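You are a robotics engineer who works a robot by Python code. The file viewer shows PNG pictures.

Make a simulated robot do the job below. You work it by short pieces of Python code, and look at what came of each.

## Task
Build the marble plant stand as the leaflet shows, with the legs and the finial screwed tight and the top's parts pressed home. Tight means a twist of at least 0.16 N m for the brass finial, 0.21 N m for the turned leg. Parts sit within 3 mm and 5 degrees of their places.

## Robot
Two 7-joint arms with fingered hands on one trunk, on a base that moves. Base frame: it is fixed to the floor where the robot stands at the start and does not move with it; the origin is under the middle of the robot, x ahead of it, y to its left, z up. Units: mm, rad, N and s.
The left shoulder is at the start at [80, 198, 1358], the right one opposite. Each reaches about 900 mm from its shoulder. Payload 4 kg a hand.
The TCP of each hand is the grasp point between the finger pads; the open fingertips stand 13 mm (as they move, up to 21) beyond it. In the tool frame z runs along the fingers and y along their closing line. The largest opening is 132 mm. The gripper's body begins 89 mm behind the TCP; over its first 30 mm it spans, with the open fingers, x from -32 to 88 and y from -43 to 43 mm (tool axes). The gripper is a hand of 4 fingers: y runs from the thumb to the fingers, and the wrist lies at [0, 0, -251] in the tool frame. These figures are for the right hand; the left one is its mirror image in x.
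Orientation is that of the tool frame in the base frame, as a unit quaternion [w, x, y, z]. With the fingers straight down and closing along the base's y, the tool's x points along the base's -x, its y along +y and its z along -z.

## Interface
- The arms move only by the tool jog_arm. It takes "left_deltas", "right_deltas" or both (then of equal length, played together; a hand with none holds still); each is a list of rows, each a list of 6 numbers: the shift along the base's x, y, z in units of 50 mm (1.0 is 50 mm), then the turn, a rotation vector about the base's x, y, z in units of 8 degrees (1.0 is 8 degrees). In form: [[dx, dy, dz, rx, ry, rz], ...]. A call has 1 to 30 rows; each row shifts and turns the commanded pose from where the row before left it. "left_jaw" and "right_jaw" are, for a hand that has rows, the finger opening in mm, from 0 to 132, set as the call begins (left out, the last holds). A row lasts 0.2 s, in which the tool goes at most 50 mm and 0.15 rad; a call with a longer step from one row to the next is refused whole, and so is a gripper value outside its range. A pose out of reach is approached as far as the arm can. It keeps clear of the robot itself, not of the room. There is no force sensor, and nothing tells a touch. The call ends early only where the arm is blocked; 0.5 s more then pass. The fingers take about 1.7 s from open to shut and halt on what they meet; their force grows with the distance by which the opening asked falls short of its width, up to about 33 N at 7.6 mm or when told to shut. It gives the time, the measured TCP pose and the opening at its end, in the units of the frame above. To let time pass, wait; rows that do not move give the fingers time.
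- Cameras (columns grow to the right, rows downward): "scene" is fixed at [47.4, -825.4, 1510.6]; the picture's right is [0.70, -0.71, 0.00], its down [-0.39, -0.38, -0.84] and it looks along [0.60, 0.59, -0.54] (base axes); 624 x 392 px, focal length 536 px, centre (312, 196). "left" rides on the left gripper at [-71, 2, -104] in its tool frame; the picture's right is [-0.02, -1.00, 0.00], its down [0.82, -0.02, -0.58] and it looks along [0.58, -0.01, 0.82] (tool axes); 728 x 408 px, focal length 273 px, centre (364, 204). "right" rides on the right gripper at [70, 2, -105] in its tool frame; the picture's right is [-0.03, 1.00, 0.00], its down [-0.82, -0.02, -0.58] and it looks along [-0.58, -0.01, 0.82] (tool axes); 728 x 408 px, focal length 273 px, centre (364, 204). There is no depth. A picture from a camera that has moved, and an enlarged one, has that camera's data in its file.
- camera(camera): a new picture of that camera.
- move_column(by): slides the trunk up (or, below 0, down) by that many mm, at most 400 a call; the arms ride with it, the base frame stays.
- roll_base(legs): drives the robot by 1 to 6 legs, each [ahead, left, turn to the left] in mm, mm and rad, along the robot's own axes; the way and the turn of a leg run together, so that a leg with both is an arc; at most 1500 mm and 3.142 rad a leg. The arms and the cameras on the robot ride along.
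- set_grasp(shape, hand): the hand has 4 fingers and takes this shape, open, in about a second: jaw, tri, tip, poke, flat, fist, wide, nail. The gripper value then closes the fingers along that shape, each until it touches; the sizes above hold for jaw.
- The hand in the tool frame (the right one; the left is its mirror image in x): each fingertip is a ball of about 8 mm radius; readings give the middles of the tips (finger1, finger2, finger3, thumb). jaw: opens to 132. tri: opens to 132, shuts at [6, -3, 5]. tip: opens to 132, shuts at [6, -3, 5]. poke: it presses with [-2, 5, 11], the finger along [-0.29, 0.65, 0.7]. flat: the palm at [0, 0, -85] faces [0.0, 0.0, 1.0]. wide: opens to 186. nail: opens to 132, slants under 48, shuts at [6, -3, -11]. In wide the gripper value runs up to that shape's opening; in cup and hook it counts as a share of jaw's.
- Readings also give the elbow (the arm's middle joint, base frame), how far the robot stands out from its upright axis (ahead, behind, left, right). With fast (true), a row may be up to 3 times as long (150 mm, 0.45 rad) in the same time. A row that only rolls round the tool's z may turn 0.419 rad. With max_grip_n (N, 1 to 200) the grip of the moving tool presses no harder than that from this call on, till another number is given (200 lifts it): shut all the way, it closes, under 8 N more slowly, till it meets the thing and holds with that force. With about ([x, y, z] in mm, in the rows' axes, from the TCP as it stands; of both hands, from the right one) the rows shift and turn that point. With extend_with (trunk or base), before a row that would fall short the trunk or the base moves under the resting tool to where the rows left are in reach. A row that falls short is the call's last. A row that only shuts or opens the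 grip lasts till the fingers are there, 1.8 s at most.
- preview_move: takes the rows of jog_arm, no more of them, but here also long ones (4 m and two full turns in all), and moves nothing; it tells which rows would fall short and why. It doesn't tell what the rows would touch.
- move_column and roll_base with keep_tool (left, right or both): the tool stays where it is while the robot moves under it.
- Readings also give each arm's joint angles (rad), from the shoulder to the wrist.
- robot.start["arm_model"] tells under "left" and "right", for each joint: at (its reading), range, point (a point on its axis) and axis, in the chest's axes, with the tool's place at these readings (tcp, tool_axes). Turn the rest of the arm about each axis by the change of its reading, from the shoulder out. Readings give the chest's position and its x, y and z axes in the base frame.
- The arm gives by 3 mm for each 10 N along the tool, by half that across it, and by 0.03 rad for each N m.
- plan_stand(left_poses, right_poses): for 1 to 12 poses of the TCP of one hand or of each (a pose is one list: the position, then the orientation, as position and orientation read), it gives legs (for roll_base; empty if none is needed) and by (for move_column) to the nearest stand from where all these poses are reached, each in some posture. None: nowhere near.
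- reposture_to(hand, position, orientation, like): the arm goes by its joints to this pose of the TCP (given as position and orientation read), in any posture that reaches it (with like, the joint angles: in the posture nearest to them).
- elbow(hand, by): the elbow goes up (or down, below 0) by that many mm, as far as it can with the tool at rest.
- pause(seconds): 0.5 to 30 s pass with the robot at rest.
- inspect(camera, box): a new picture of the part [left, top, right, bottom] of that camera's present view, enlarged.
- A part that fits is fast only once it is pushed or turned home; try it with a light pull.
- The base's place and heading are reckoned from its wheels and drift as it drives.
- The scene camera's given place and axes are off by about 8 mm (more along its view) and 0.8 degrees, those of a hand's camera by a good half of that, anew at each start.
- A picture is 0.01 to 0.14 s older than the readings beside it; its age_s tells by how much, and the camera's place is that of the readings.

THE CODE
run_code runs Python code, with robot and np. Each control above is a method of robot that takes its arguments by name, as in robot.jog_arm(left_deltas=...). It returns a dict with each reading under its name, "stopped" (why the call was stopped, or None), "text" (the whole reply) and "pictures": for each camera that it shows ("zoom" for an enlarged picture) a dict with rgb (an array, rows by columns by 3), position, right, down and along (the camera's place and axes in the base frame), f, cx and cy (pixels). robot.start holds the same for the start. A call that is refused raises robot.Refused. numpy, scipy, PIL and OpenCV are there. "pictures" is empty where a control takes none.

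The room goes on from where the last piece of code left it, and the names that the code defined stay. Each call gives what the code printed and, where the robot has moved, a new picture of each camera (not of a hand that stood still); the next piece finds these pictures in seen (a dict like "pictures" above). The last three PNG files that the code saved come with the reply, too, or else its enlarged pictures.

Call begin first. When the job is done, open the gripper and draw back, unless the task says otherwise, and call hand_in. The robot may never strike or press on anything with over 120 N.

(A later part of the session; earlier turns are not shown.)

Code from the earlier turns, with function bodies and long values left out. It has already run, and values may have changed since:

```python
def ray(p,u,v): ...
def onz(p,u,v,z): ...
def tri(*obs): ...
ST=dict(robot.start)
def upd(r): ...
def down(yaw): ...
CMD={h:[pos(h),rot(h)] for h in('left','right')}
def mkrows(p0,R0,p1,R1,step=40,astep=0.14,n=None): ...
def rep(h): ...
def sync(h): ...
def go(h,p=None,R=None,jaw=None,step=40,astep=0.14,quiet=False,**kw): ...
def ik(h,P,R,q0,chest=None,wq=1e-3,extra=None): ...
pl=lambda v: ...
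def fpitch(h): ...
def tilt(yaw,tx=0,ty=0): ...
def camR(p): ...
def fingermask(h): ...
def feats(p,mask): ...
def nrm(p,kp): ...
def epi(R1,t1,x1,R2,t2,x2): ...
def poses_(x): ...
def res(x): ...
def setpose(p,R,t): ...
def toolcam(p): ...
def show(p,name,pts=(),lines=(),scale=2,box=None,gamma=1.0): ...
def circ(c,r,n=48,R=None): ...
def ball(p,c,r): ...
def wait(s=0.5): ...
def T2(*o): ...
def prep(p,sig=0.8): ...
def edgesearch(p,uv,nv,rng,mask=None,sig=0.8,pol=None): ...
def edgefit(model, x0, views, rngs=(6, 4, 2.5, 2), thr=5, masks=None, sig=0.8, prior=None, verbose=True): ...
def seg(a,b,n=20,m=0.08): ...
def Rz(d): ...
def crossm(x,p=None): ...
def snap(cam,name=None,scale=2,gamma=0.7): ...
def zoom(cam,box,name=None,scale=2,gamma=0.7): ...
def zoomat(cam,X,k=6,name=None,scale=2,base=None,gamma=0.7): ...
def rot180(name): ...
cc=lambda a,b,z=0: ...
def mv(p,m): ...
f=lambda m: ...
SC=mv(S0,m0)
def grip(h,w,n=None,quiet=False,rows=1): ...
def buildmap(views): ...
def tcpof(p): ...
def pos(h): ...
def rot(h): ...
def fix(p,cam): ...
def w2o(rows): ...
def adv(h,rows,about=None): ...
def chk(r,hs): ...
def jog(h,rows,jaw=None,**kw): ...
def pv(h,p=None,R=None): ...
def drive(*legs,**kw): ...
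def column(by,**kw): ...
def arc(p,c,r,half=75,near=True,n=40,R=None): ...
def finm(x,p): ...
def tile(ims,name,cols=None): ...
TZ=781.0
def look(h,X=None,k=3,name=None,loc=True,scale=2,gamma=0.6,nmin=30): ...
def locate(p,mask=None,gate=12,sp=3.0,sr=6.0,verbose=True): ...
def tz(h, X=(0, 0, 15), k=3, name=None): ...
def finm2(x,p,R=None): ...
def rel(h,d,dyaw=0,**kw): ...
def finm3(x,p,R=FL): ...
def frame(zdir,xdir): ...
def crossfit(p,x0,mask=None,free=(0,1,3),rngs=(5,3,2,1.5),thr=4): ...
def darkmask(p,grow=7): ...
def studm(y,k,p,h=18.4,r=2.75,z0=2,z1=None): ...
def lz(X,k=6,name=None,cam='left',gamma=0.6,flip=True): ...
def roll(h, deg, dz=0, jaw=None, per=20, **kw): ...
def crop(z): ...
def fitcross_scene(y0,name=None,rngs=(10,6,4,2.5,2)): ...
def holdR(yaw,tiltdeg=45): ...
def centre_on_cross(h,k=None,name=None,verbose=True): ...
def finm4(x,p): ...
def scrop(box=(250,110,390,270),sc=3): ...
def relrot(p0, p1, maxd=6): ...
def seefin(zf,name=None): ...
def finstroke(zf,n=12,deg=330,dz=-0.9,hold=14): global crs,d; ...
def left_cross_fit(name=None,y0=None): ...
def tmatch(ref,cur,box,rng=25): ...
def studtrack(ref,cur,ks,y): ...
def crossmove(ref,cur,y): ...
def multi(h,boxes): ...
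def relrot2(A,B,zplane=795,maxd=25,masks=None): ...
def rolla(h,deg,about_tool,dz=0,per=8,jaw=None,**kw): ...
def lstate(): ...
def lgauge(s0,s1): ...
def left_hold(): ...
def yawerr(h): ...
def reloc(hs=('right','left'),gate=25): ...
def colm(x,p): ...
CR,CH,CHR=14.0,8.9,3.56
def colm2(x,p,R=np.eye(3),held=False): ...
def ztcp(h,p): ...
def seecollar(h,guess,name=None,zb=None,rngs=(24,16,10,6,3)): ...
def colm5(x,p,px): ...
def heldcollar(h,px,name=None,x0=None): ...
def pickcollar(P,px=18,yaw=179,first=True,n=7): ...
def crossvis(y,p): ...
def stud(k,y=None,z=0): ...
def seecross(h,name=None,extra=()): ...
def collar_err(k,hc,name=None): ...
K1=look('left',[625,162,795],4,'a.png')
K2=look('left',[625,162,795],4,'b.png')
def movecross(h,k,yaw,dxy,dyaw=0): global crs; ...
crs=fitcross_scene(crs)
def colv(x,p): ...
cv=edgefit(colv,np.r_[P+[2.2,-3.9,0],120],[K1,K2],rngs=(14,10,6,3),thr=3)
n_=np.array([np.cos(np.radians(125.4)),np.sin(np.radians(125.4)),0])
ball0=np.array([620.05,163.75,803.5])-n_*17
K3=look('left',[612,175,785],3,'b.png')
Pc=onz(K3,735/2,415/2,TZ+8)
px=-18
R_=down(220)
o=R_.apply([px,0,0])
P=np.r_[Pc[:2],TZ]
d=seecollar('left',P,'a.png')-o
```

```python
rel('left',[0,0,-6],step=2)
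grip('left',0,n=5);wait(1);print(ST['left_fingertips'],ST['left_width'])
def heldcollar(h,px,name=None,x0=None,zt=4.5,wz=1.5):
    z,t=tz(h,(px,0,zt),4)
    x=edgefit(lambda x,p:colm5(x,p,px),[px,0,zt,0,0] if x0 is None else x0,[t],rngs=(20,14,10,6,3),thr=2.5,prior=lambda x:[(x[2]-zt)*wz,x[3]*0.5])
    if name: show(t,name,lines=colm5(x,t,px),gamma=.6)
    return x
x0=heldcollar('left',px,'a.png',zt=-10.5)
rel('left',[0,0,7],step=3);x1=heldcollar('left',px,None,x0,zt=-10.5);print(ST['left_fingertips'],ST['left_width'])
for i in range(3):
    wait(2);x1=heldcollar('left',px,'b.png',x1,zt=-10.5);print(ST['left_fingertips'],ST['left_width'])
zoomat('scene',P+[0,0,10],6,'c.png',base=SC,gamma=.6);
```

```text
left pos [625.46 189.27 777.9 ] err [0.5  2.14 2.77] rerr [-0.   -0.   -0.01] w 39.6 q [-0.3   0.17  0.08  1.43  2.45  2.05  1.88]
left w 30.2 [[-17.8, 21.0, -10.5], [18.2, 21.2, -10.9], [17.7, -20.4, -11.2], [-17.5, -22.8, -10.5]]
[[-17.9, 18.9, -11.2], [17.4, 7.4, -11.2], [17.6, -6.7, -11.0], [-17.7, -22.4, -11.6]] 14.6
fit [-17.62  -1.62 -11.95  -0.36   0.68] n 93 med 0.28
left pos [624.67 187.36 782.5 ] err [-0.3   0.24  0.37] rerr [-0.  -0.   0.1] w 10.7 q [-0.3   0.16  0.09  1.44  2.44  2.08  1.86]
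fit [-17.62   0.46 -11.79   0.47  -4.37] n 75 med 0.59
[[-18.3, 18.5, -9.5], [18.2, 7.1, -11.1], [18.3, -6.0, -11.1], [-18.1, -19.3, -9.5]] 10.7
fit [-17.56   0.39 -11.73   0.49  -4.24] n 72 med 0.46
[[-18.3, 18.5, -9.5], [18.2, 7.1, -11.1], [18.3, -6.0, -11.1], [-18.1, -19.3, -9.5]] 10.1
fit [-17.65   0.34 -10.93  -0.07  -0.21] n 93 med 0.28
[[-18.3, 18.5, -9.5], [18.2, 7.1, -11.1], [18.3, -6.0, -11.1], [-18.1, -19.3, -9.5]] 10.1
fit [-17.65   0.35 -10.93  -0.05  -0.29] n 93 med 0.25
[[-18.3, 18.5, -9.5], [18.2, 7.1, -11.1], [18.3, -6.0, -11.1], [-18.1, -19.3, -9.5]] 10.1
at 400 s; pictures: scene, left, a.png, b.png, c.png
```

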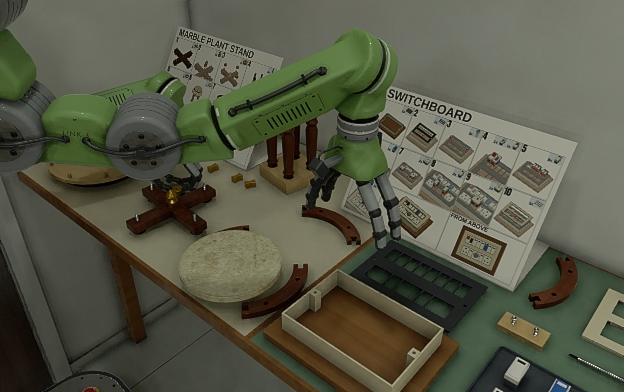

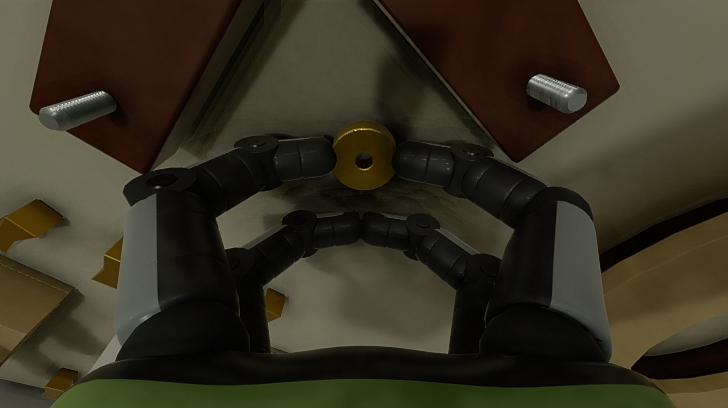

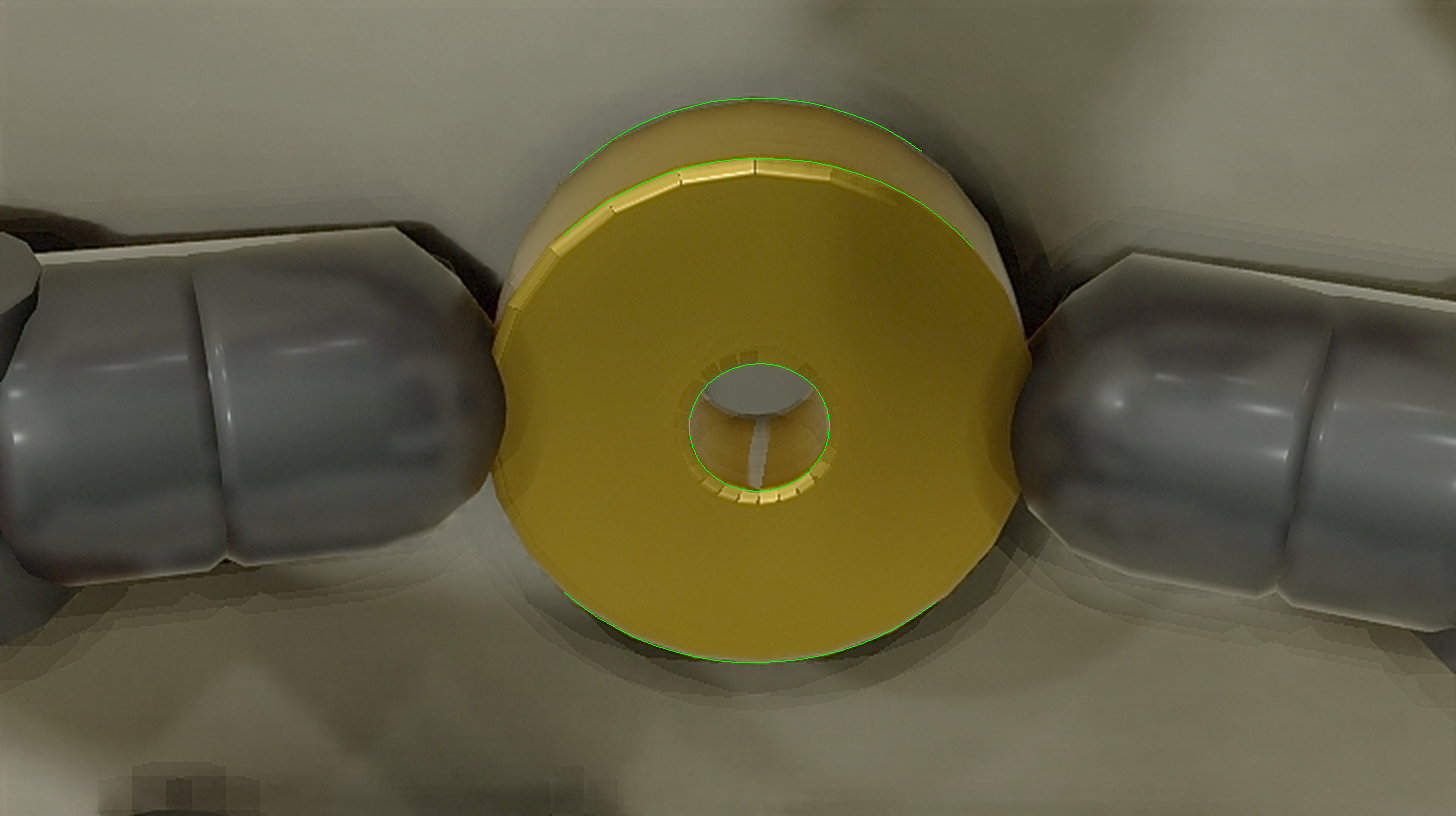

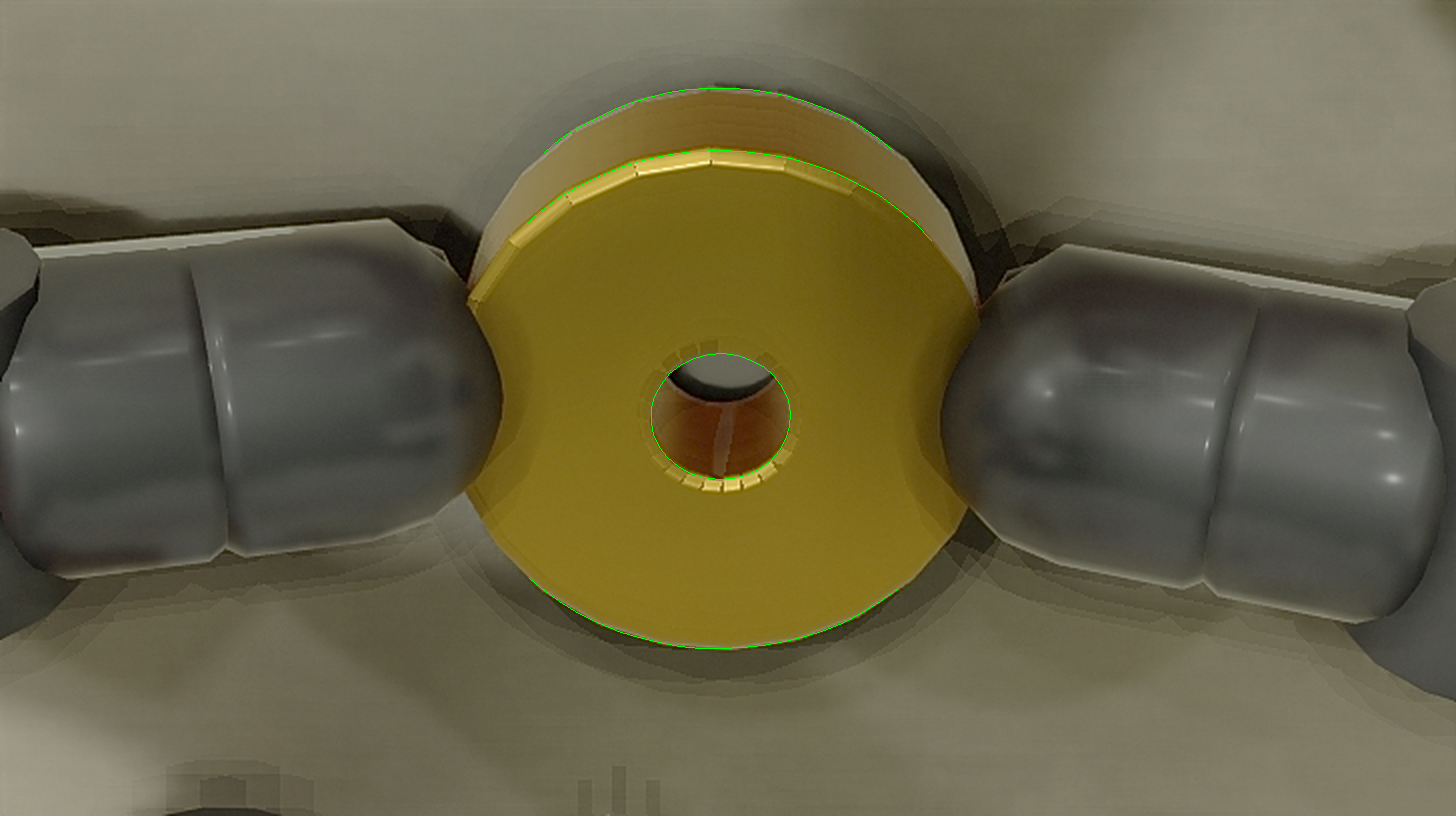

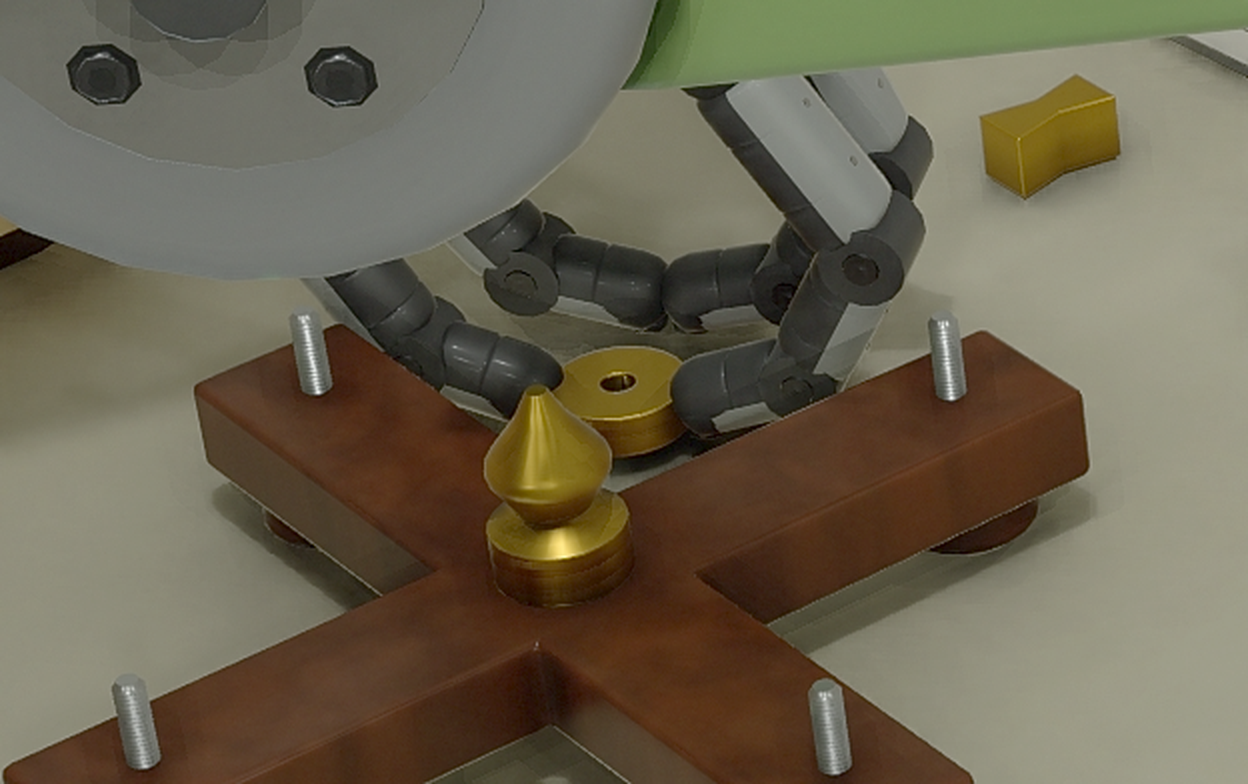

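```python
hc=x1
def overstud(k,hc,yaw=179,gap=14):
    tgt=stud(k,z=18.4+gap)-down(yaw).apply(hc[:3]+[0,0,CH])
    p=CMD['left'][0].copy();p[2]=max(tgt[2],p[2]);go('left',p,None,step=8,quiet=True)
    print(ST['left_fingertips'])
    go('left',tgt,down(yaw),step=10,astep=0.08,quiet=True)
    print(ST['left_fingertips'])
k=0
overstud(k,hc)
hc=heldcollar('left',px,None,hc,zt=-10.5)
e=collar_err(k,hc);print(e)
rel('left',e+[0,0,3],step=5)
e=collar_err(k,hc,'a.png');print(e)
zs_=zoomat('scene',stud(k,z=20),6,'b.png',base=SC,gamma=.6)
hc=heldcollar('left',px,'c.png',hc,zt=-10.5)
```

```text
[[-18.1, 18.7, -11.2], [18.2, 7.1, -11.1], [18.3, -6.0, -11.1], [-18.1, -19.3, -9.5]]
[[-18.1, 18.7, -11.2], [18.2, 7.1, -11.1], [18.3, -6.0, -11.1], [-18.1, -19.3, -9.5]]
fit [-17.62   0.1  -11.07  -1.    -0.44] n 92 med 0.31
fit [552.08 103.51 813.2   -1.03] n 44 med 0.19
[ -0.95  -1.16 -14.13]
left pos [655.83 102.02 832.5 ] err [-0.85  0.95  1.76] rerr [-0.11  0.12 -0.04] w 10.4 q [-0.45  0.33  0.16  1.26  2.38  2.18  1.24]
fit [550.96 102.16 810.73  -0.69] n 41 med 0.24
[-0.42 -1.35 -3.91]
fit [-17.66  -0.21 -11.9   -3.41  -3.98] n 81 med 0.48
at 405 s; pictures: scene, left, a.png, b.png, c.png
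```

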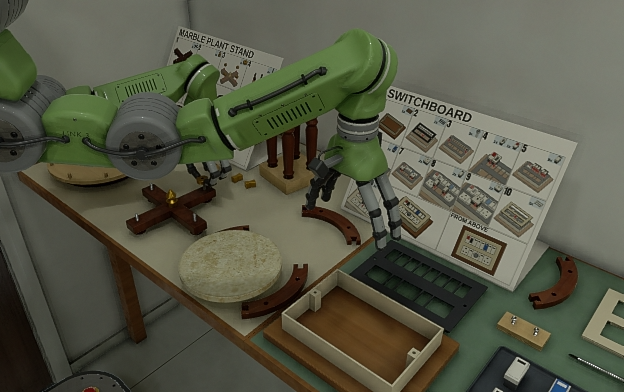

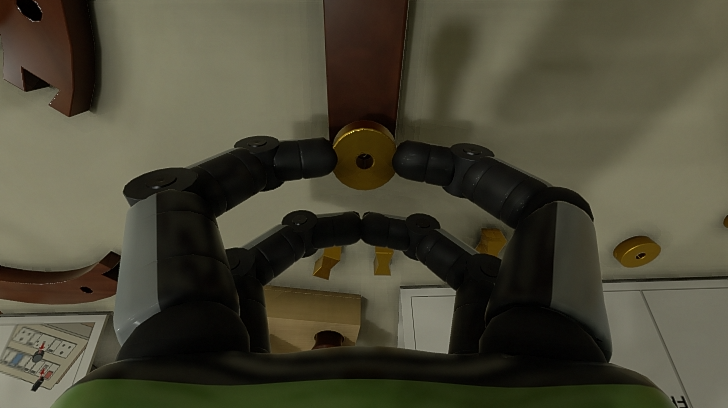

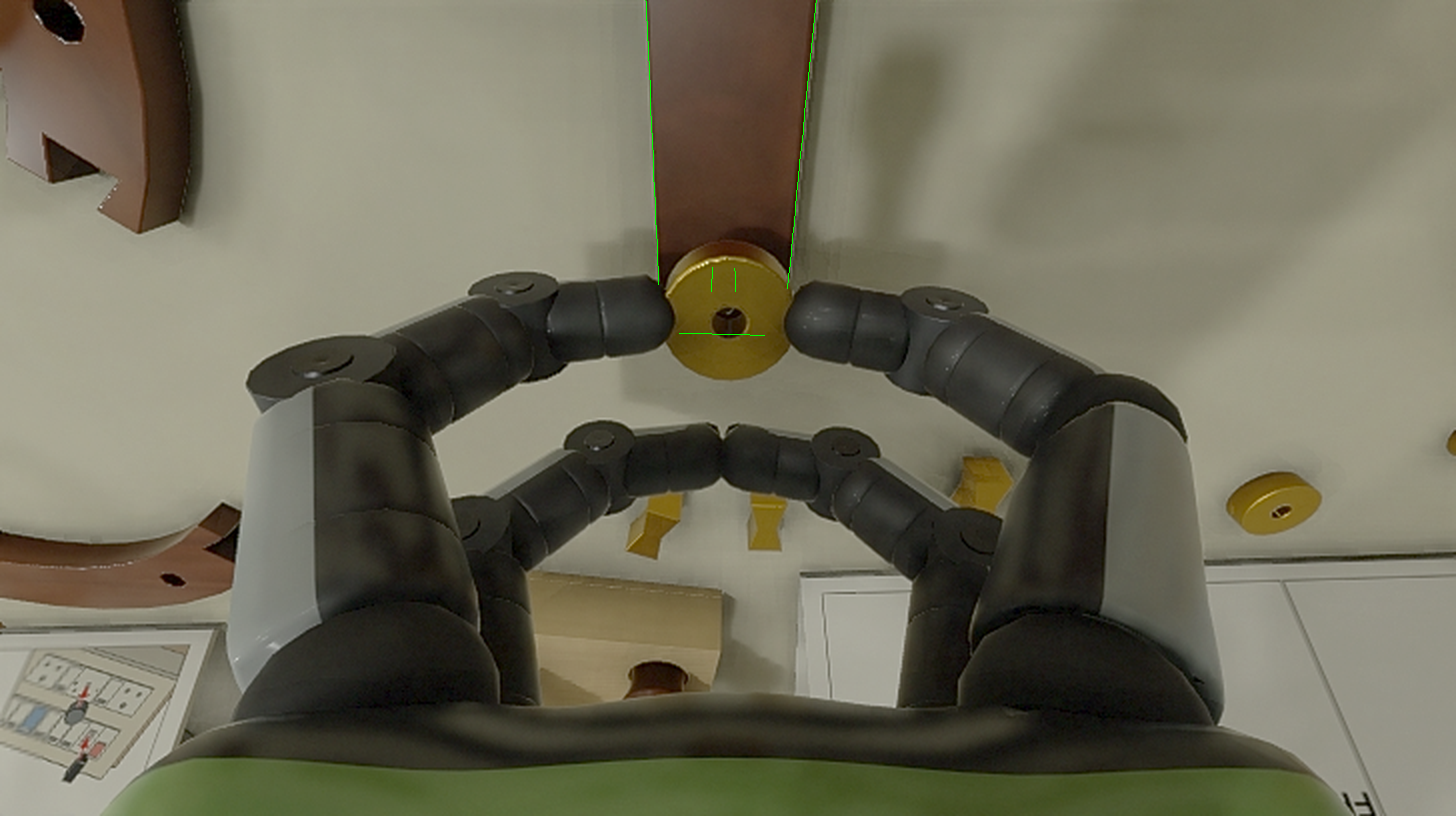

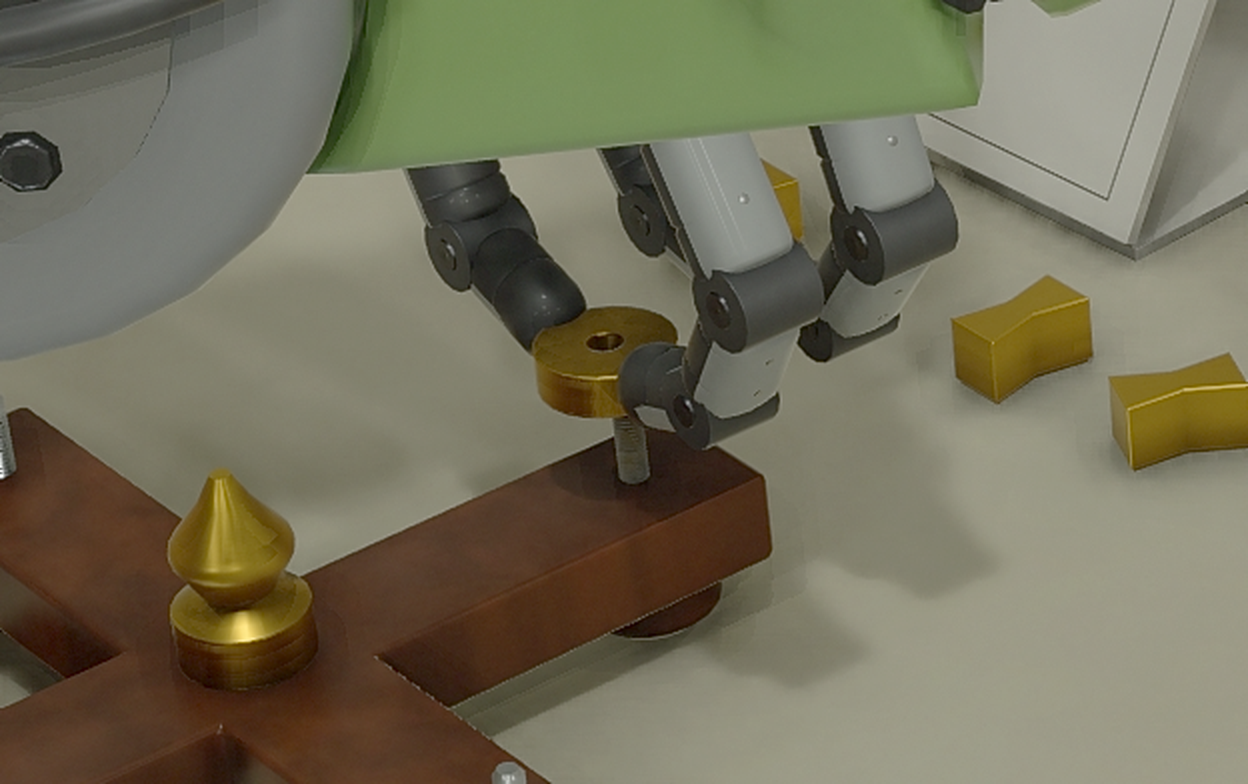

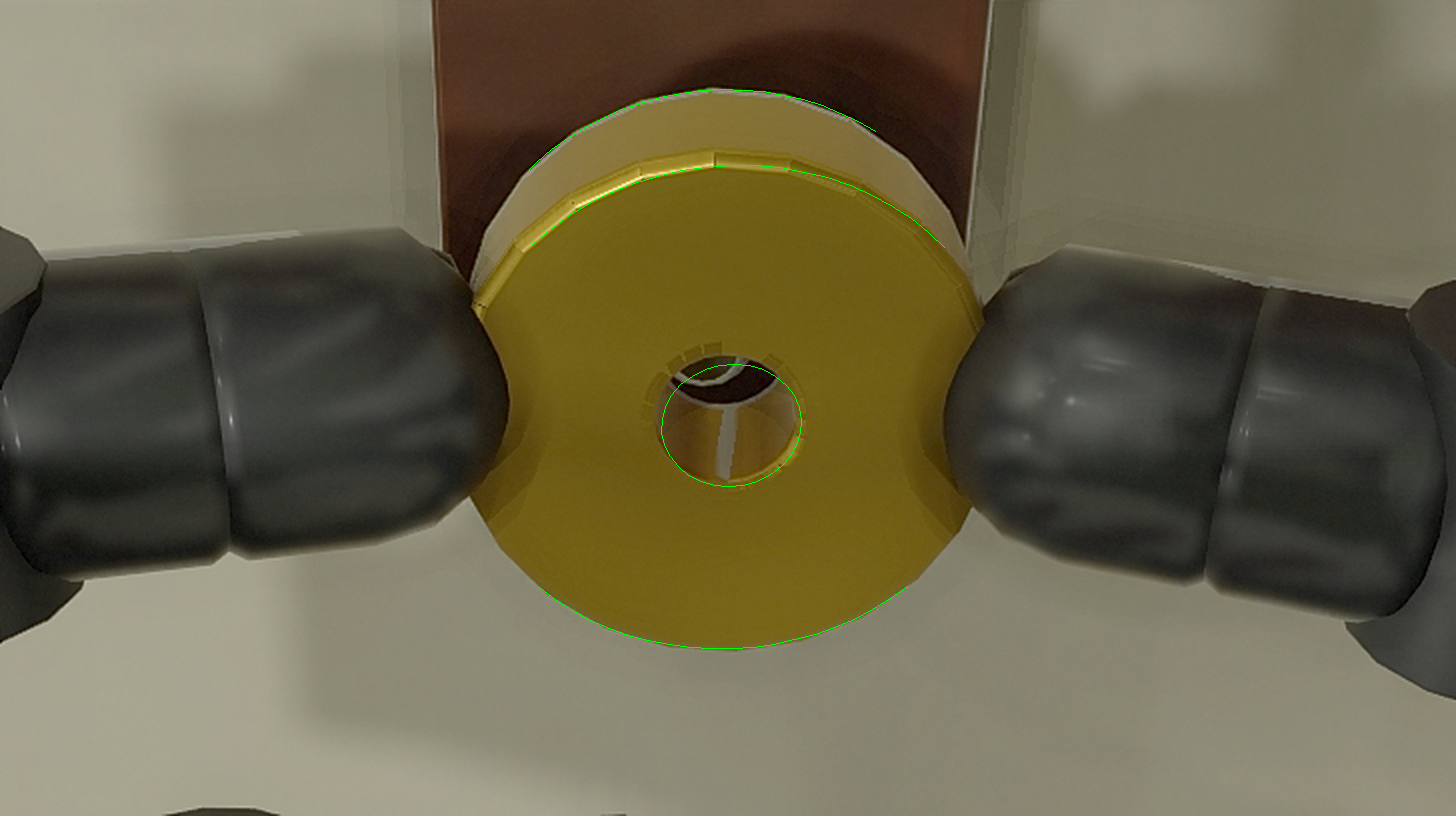

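```python
def scene_rel(z,uv_ref,zref,uv,dy):
    # position of point uv relative to the reference point (known height), given its y offset
    A=onz(z,uv_ref[0]/2,uv_ref[1]/2,zref);o,d=ray(z,uv[0]/2,uv[1]/2)
    return o+d*(A[1]+dy-o[1])/d[1]-A
print(scene_rel(zs_,(634,476),811.5,(604,342),1.1), 'needs',18.4+CH)
def collar_scene(k,guess,name=None):
    # fit stud and held collar in the scene picture; returns stud top minus collar bottom centre, lateral part is what counts
    z=zoomat('scene',stud(k,z=20),6,base=SC)
    y=fitcross_scene(crs);S_=stud(k,y,18.4)
    return z,S_
rel('left',[3.3,-1.1,-2.5],step=3)
zs_=zoomat('scene',stud(k,z=20),6,'b.png',base=SC,gamma=.6)
z,t=tz('left',(px,0,-8),6,'a.png')
```

```text
[-2.59  1.1  31.68] needs 27.299999999999997
left pos [661.43 101.13 830.5 ] err [1.45 1.16 2.26] rerr [-0.11  0.12 -0.04] w 10.4 q [-0.45  0.35  0.15  1.24  2.39  2.16  1.25]
at 406 s; pictures: scene, left, b.png, a.png
```

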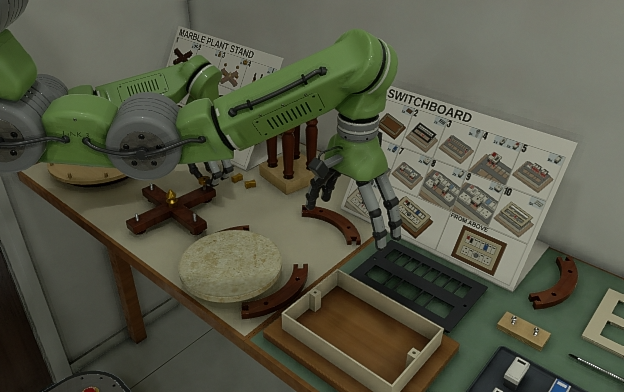

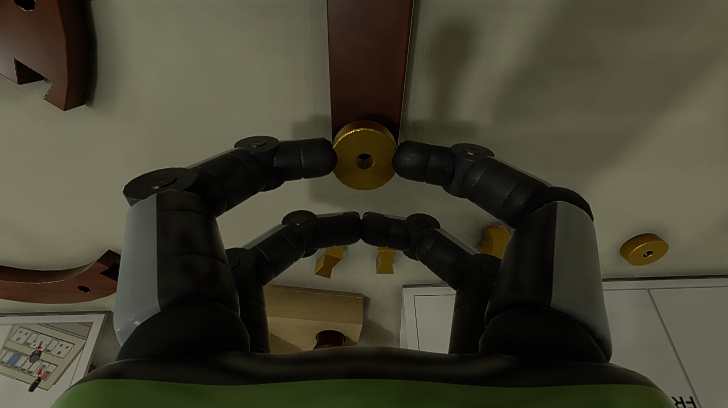

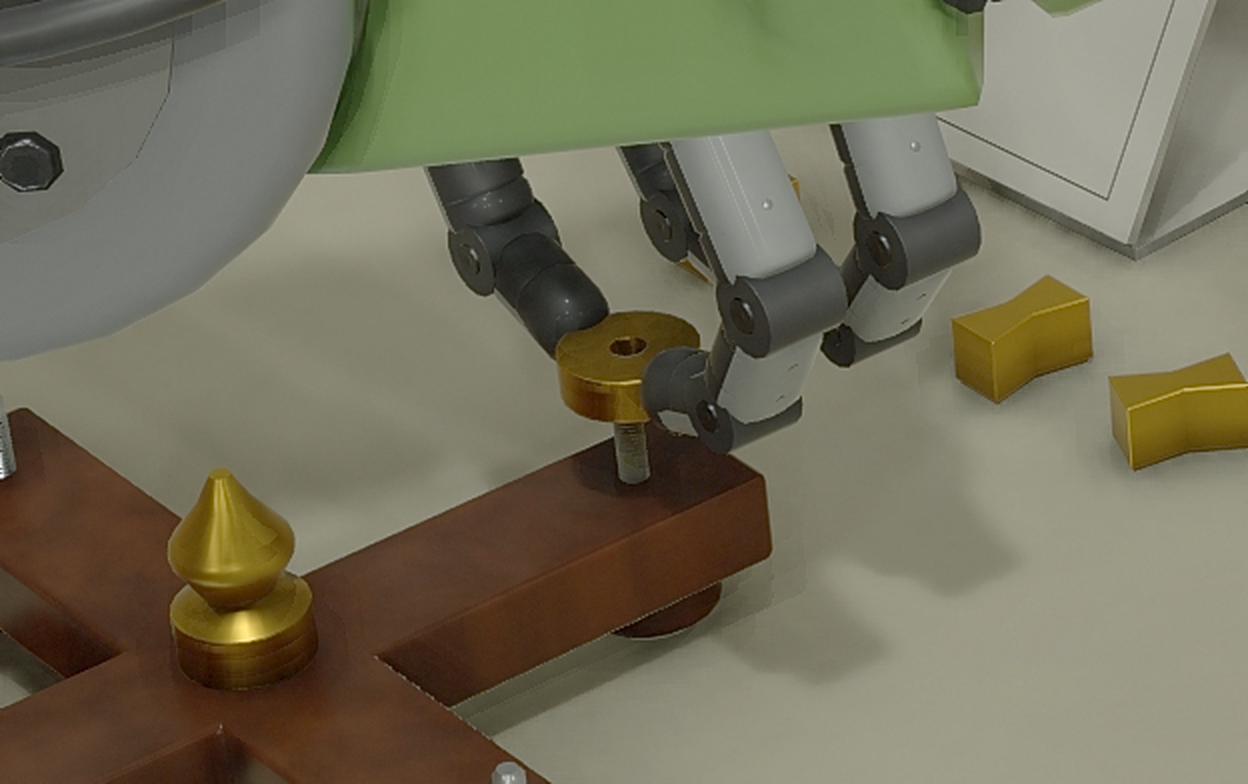

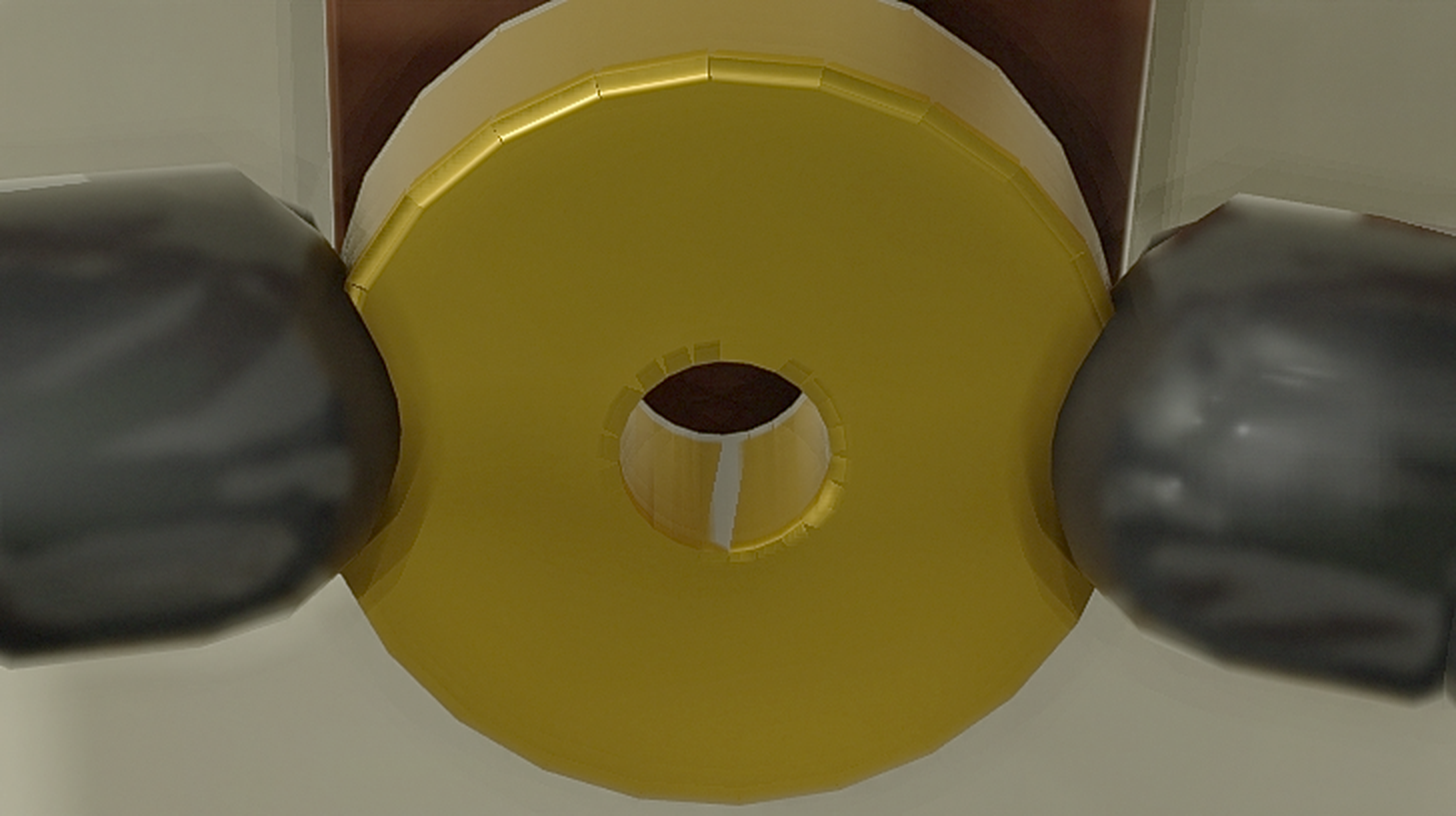

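```python
hc=x1
e=collar_err(k,hc);print(e)
r_=scene_rel(zs_,(634,476),811.5,(627,346),-e[1]);print(r_)
rel('left',[-r_[0],e[1],-(r_[2]-27.3)+0.7],step=2)
ims=[]
for dz in (0,-2.5,-3):
    if dz: rel('left',[0,0,dz],step=1)
    z,t=tz('left',(px,0,-8),6);ims.append(show(z,None,box=(244,110,484,330),gamma=.6))
    zs_=zoomat('scene',stud(k,z=20),6,base=SC);ims.append(show(zs_,None,box=(252,140,372,250),scale=4,gamma=.6))
tile(ims[0::2]+ims[1::2],'a.png',3)
```

```text
fit [553.96 102.55 811.61  -0.61] n 41 med 0.21
[-1.41  0.65 -1.92]
[ 1.36 -0.65 29.84]
left pos [658.53 101.43 827.2 ] err [-0.09  0.8   0.79] rerr [-0.11  0.12 -0.04] w 10.4 q [-0.45  0.34  0.15  1.25  2.4   2.15  1.25]
left pos [658.83 101.13 825.2 ] err [0.21 0.5  1.29] rerr [-0.11  0.12 -0.04] w 10.4 q [-0.45  0.35  0.14  1.24  2.4   2.14  1.26]
left pos [660.13 101.53 822.  ] err [1.51 0.91 1.09] rerr [-0.11  0.12 -0.04] w 10.4 q [-0.45  0.35  0.14  1.23  2.41  2.13  1.27]
at 409 s; pictures: scene, left, a.png
```

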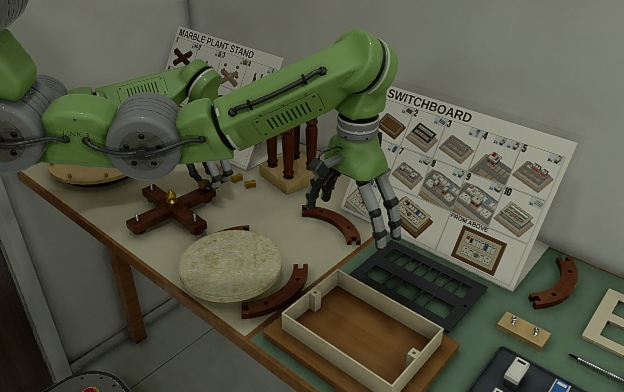

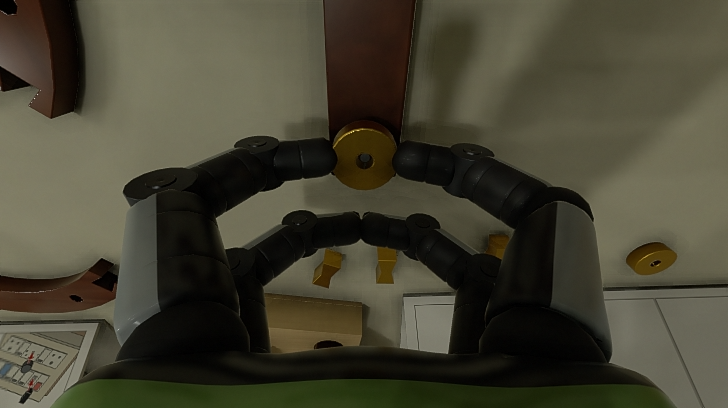

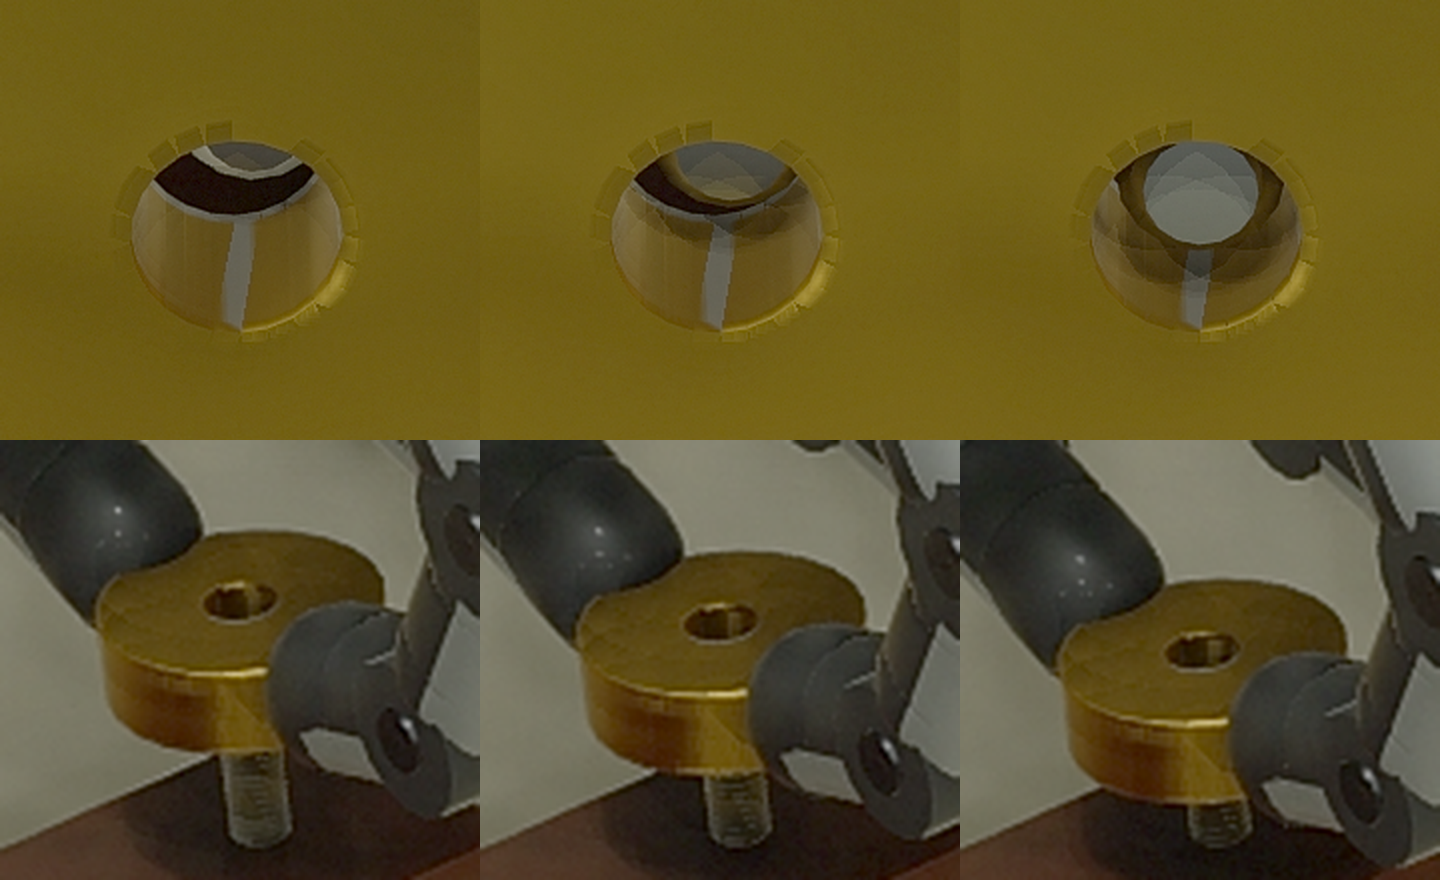

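```python
rel('left',[0,0,-12],step=2.5)
grip('left',42)
rel('left',[0,0,55],step=10)
zoomat('scene',stud(k,z=10),6,'a.png',base=SC,gamma=.6)
upd(robot.set_grasp(shape='jaw',hand='left'))
crs=fitcross_scene(crs)
movecross('left',3,90,np.array([553,146])-crs[:2])
go('left',[620,280,880],down(179))
crs=fitcross_scene(crs,'b.png')
```

```text
left pos [658.83 103.23 809.1 ] err [0.2  2.6  0.19] rerr [-0.11  0.12 -0.04] w 10.5 q [-0.45  0.35  0.12  1.22  2.44  2.08  1.3 ]
left w 41.8 [[-18.3, 30.1, -10.5], [18.1, 29.2, -11.4], [18.0, -29.2, -11.5], [-17.9, -28.9, -11.1]]
left pos [657.73 101.93 864.8 ] err [-0.89  1.3   0.89] rerr [-0.23  0.12 -0.04] w 42.2 q [-0.45  0.31  0.24  1.3   2.28  2.33  1.14]
fit [551.79 103.16  -0.46] n 161 med 0.23
fit [554.73 103.58 812.53  -2.07] n 133 med 0.24
[ -0.31  -0.89 -65.39]
left pos [549.63  48.32 806.6 ] err [-1.41  0.04  0.49] rerr [0.08 0.24 0.24] w 52.0 q [-0.69  0.04  0.35  1.34  2.39  2.15 -0.07]
left w 33.6 [[-17.9, 20.8, 2.5], [18.1, 22.4, 4.1], [18.3, -20.4, 4.1], [-17.9, -22.1, 4.3]]
left pos [552.35  91.52 876.4 ] err [0.1  0.41 0.29] rerr [0.24 0.24 0.24] w 51.1 q [-0.6  -0.12  0.6   1.44  2.15  2.51 -0.4 ]
left pos [621.99 279.96 880.  ] err [ 1.99 -0.04 -0.  ] rerr [0.12 0.23 0.19] w 51.1 q [-0.08 -0.03  0.44  1.56  2.09  2.59  0.58]
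fit [552.53 145.7   -0.75] n 160 med 0.25
at 430 s; pictures: scene, left, a.png, b.png
```

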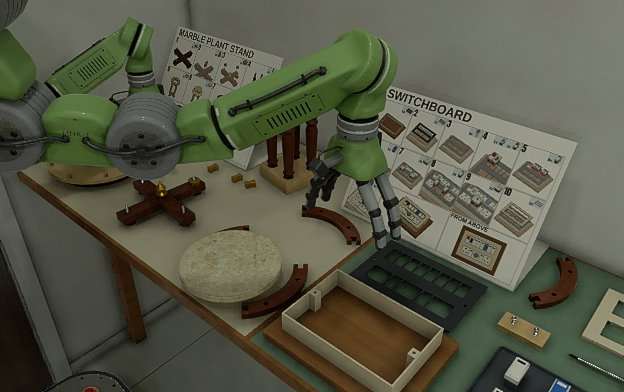

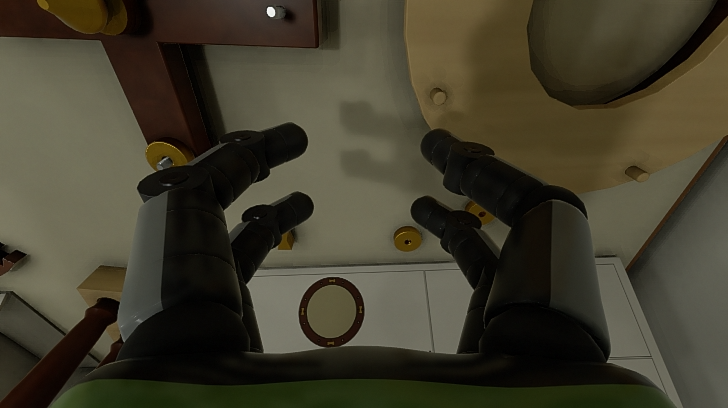

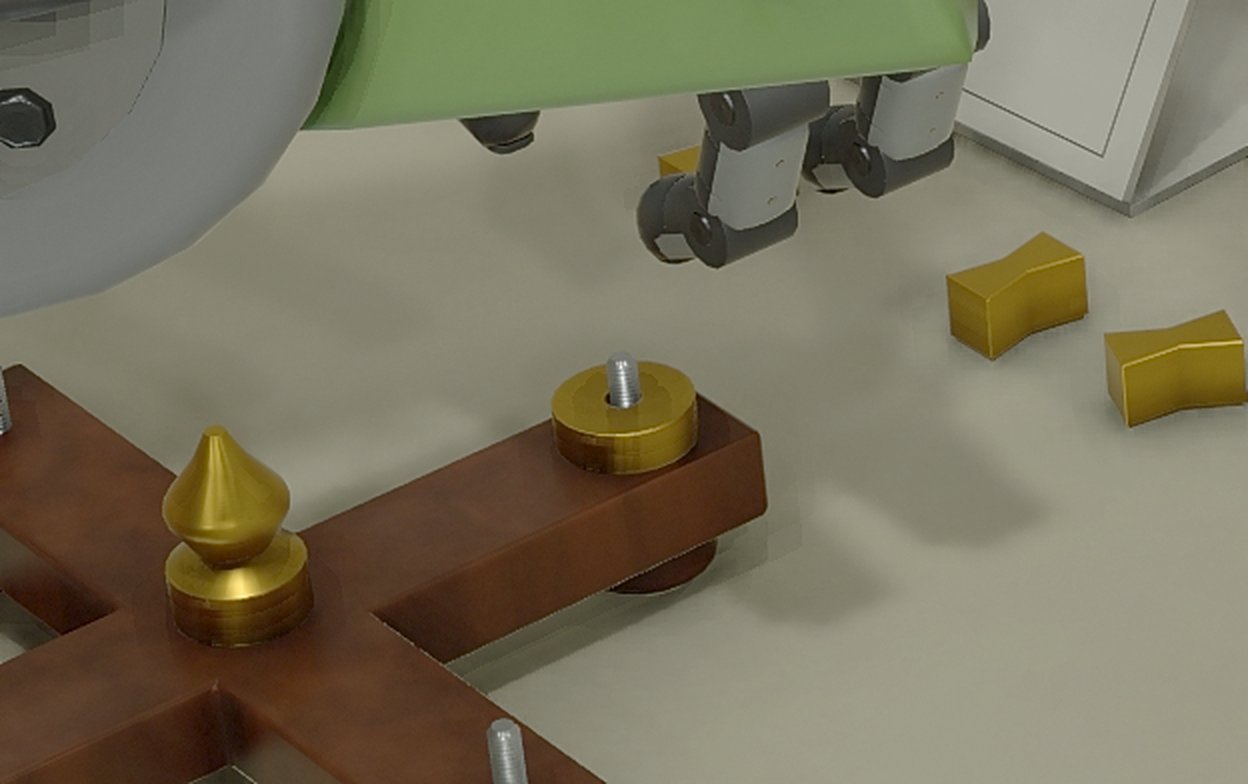

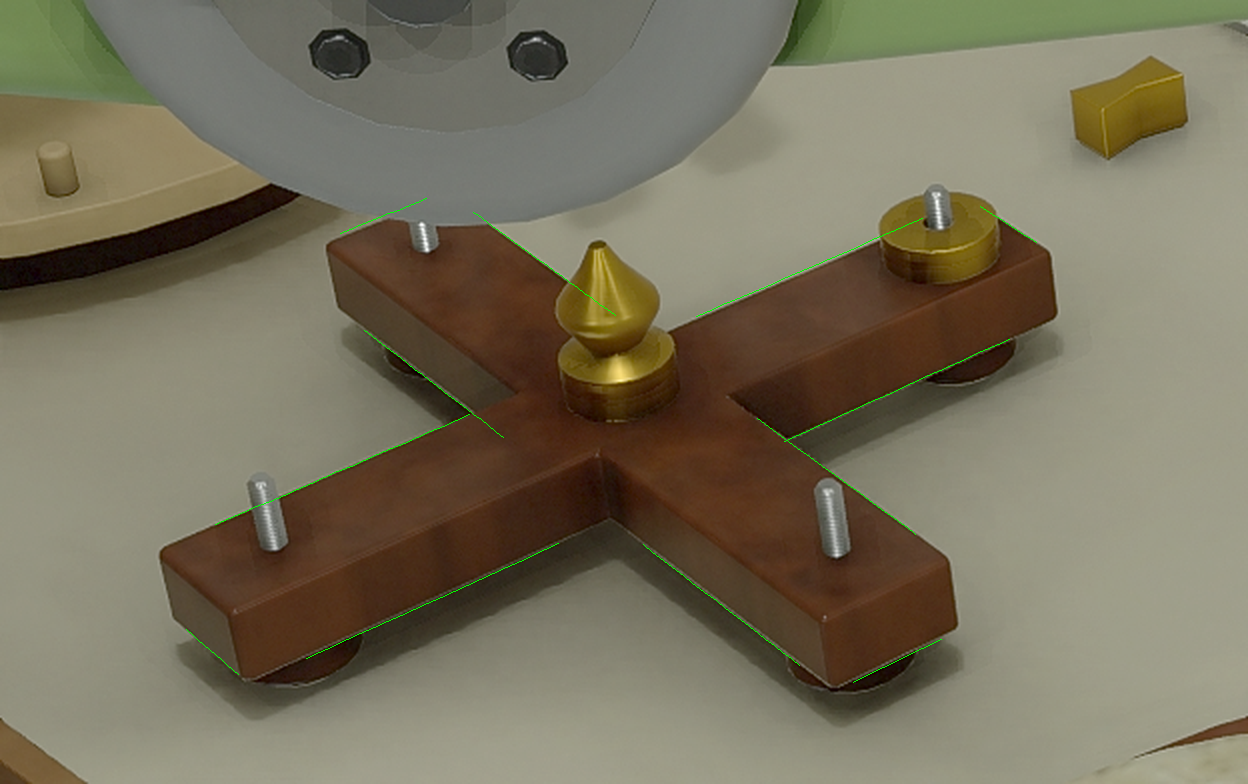

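```python
go('right',[740,-200,1060],down(0),quiet=True)
upd(robot.set_grasp(shape='nail',hand='left'));grip('left',40,quiet=True)
def pickcollar(P,px,yaw=179):
    h='left';P=np.array([P[0],P[1],TZ]);R_=down(yaw);o=R_.apply([px,0,0])
    go(h,P-o+[0,0,75],R_,jaw=40,quiet=True)
    go(h,P-o+[0,0,16],R_,step=15,quiet=True)
    d=seecollar(h,P,'a.png')-o;print(d)
    rel(h,[d[0],d[1],d[2]+4],step=4,quiet=True)
    d=seecollar(h,P,'a.png')-o;print(d)
    rel(h,[d[0],d[1],d[2]-2.8],step=2)
    grip(h,0,n=5,quiet=True);wait(1.5);print(ST[h+'_fingertips'])
    x0=heldcollar(h,px,zt=-11.5)
    rel(h,[0,0,7],step=3,quiet=True);wait(2);print(ST[h+'_fingertips'])
    return heldcollar(h,px,'b.png',zt=-11)
px=18;hc=pickcollar([741.7,325.6],px)
```

```text
fit [745.57 327.61 781.03] n 127 med 0.31
[  3.18  -0.18 -17.83]
fit [745.22 325.56 779.35] n 126 med 0.28
[ 0.27  0.32 -4.34]
left pos [728.5  327.26 777.8 ] err [1.34 1.22 1.77] rerr [ 0.34  0.11 -0.04] w 38.8 q [ 0.03  0.5  -0.01  1.04  2.54  1.86  0.93]
[[-17.7, 5.2, -11.5], [18.3, 21.1, -11.5], [18.7, -19.9, -11.3], [-18.1, -6.6, -9.7]]
fit [ 18.72   0.74 -10.53  -0.16   1.1 ] n 89 med 0.26
[[-18.6, 4.2, -10.9], [18.4, 20.7, -11.2], [17.5, -18.4, -10.6], [-18.7, -7.6, -11.0]]
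fit [ 17.37   0.79 -12.74  -0.     0.5 ] n 84 med 0.22
at 446 s; pictures: scene, right, left, a.png, b.png
```

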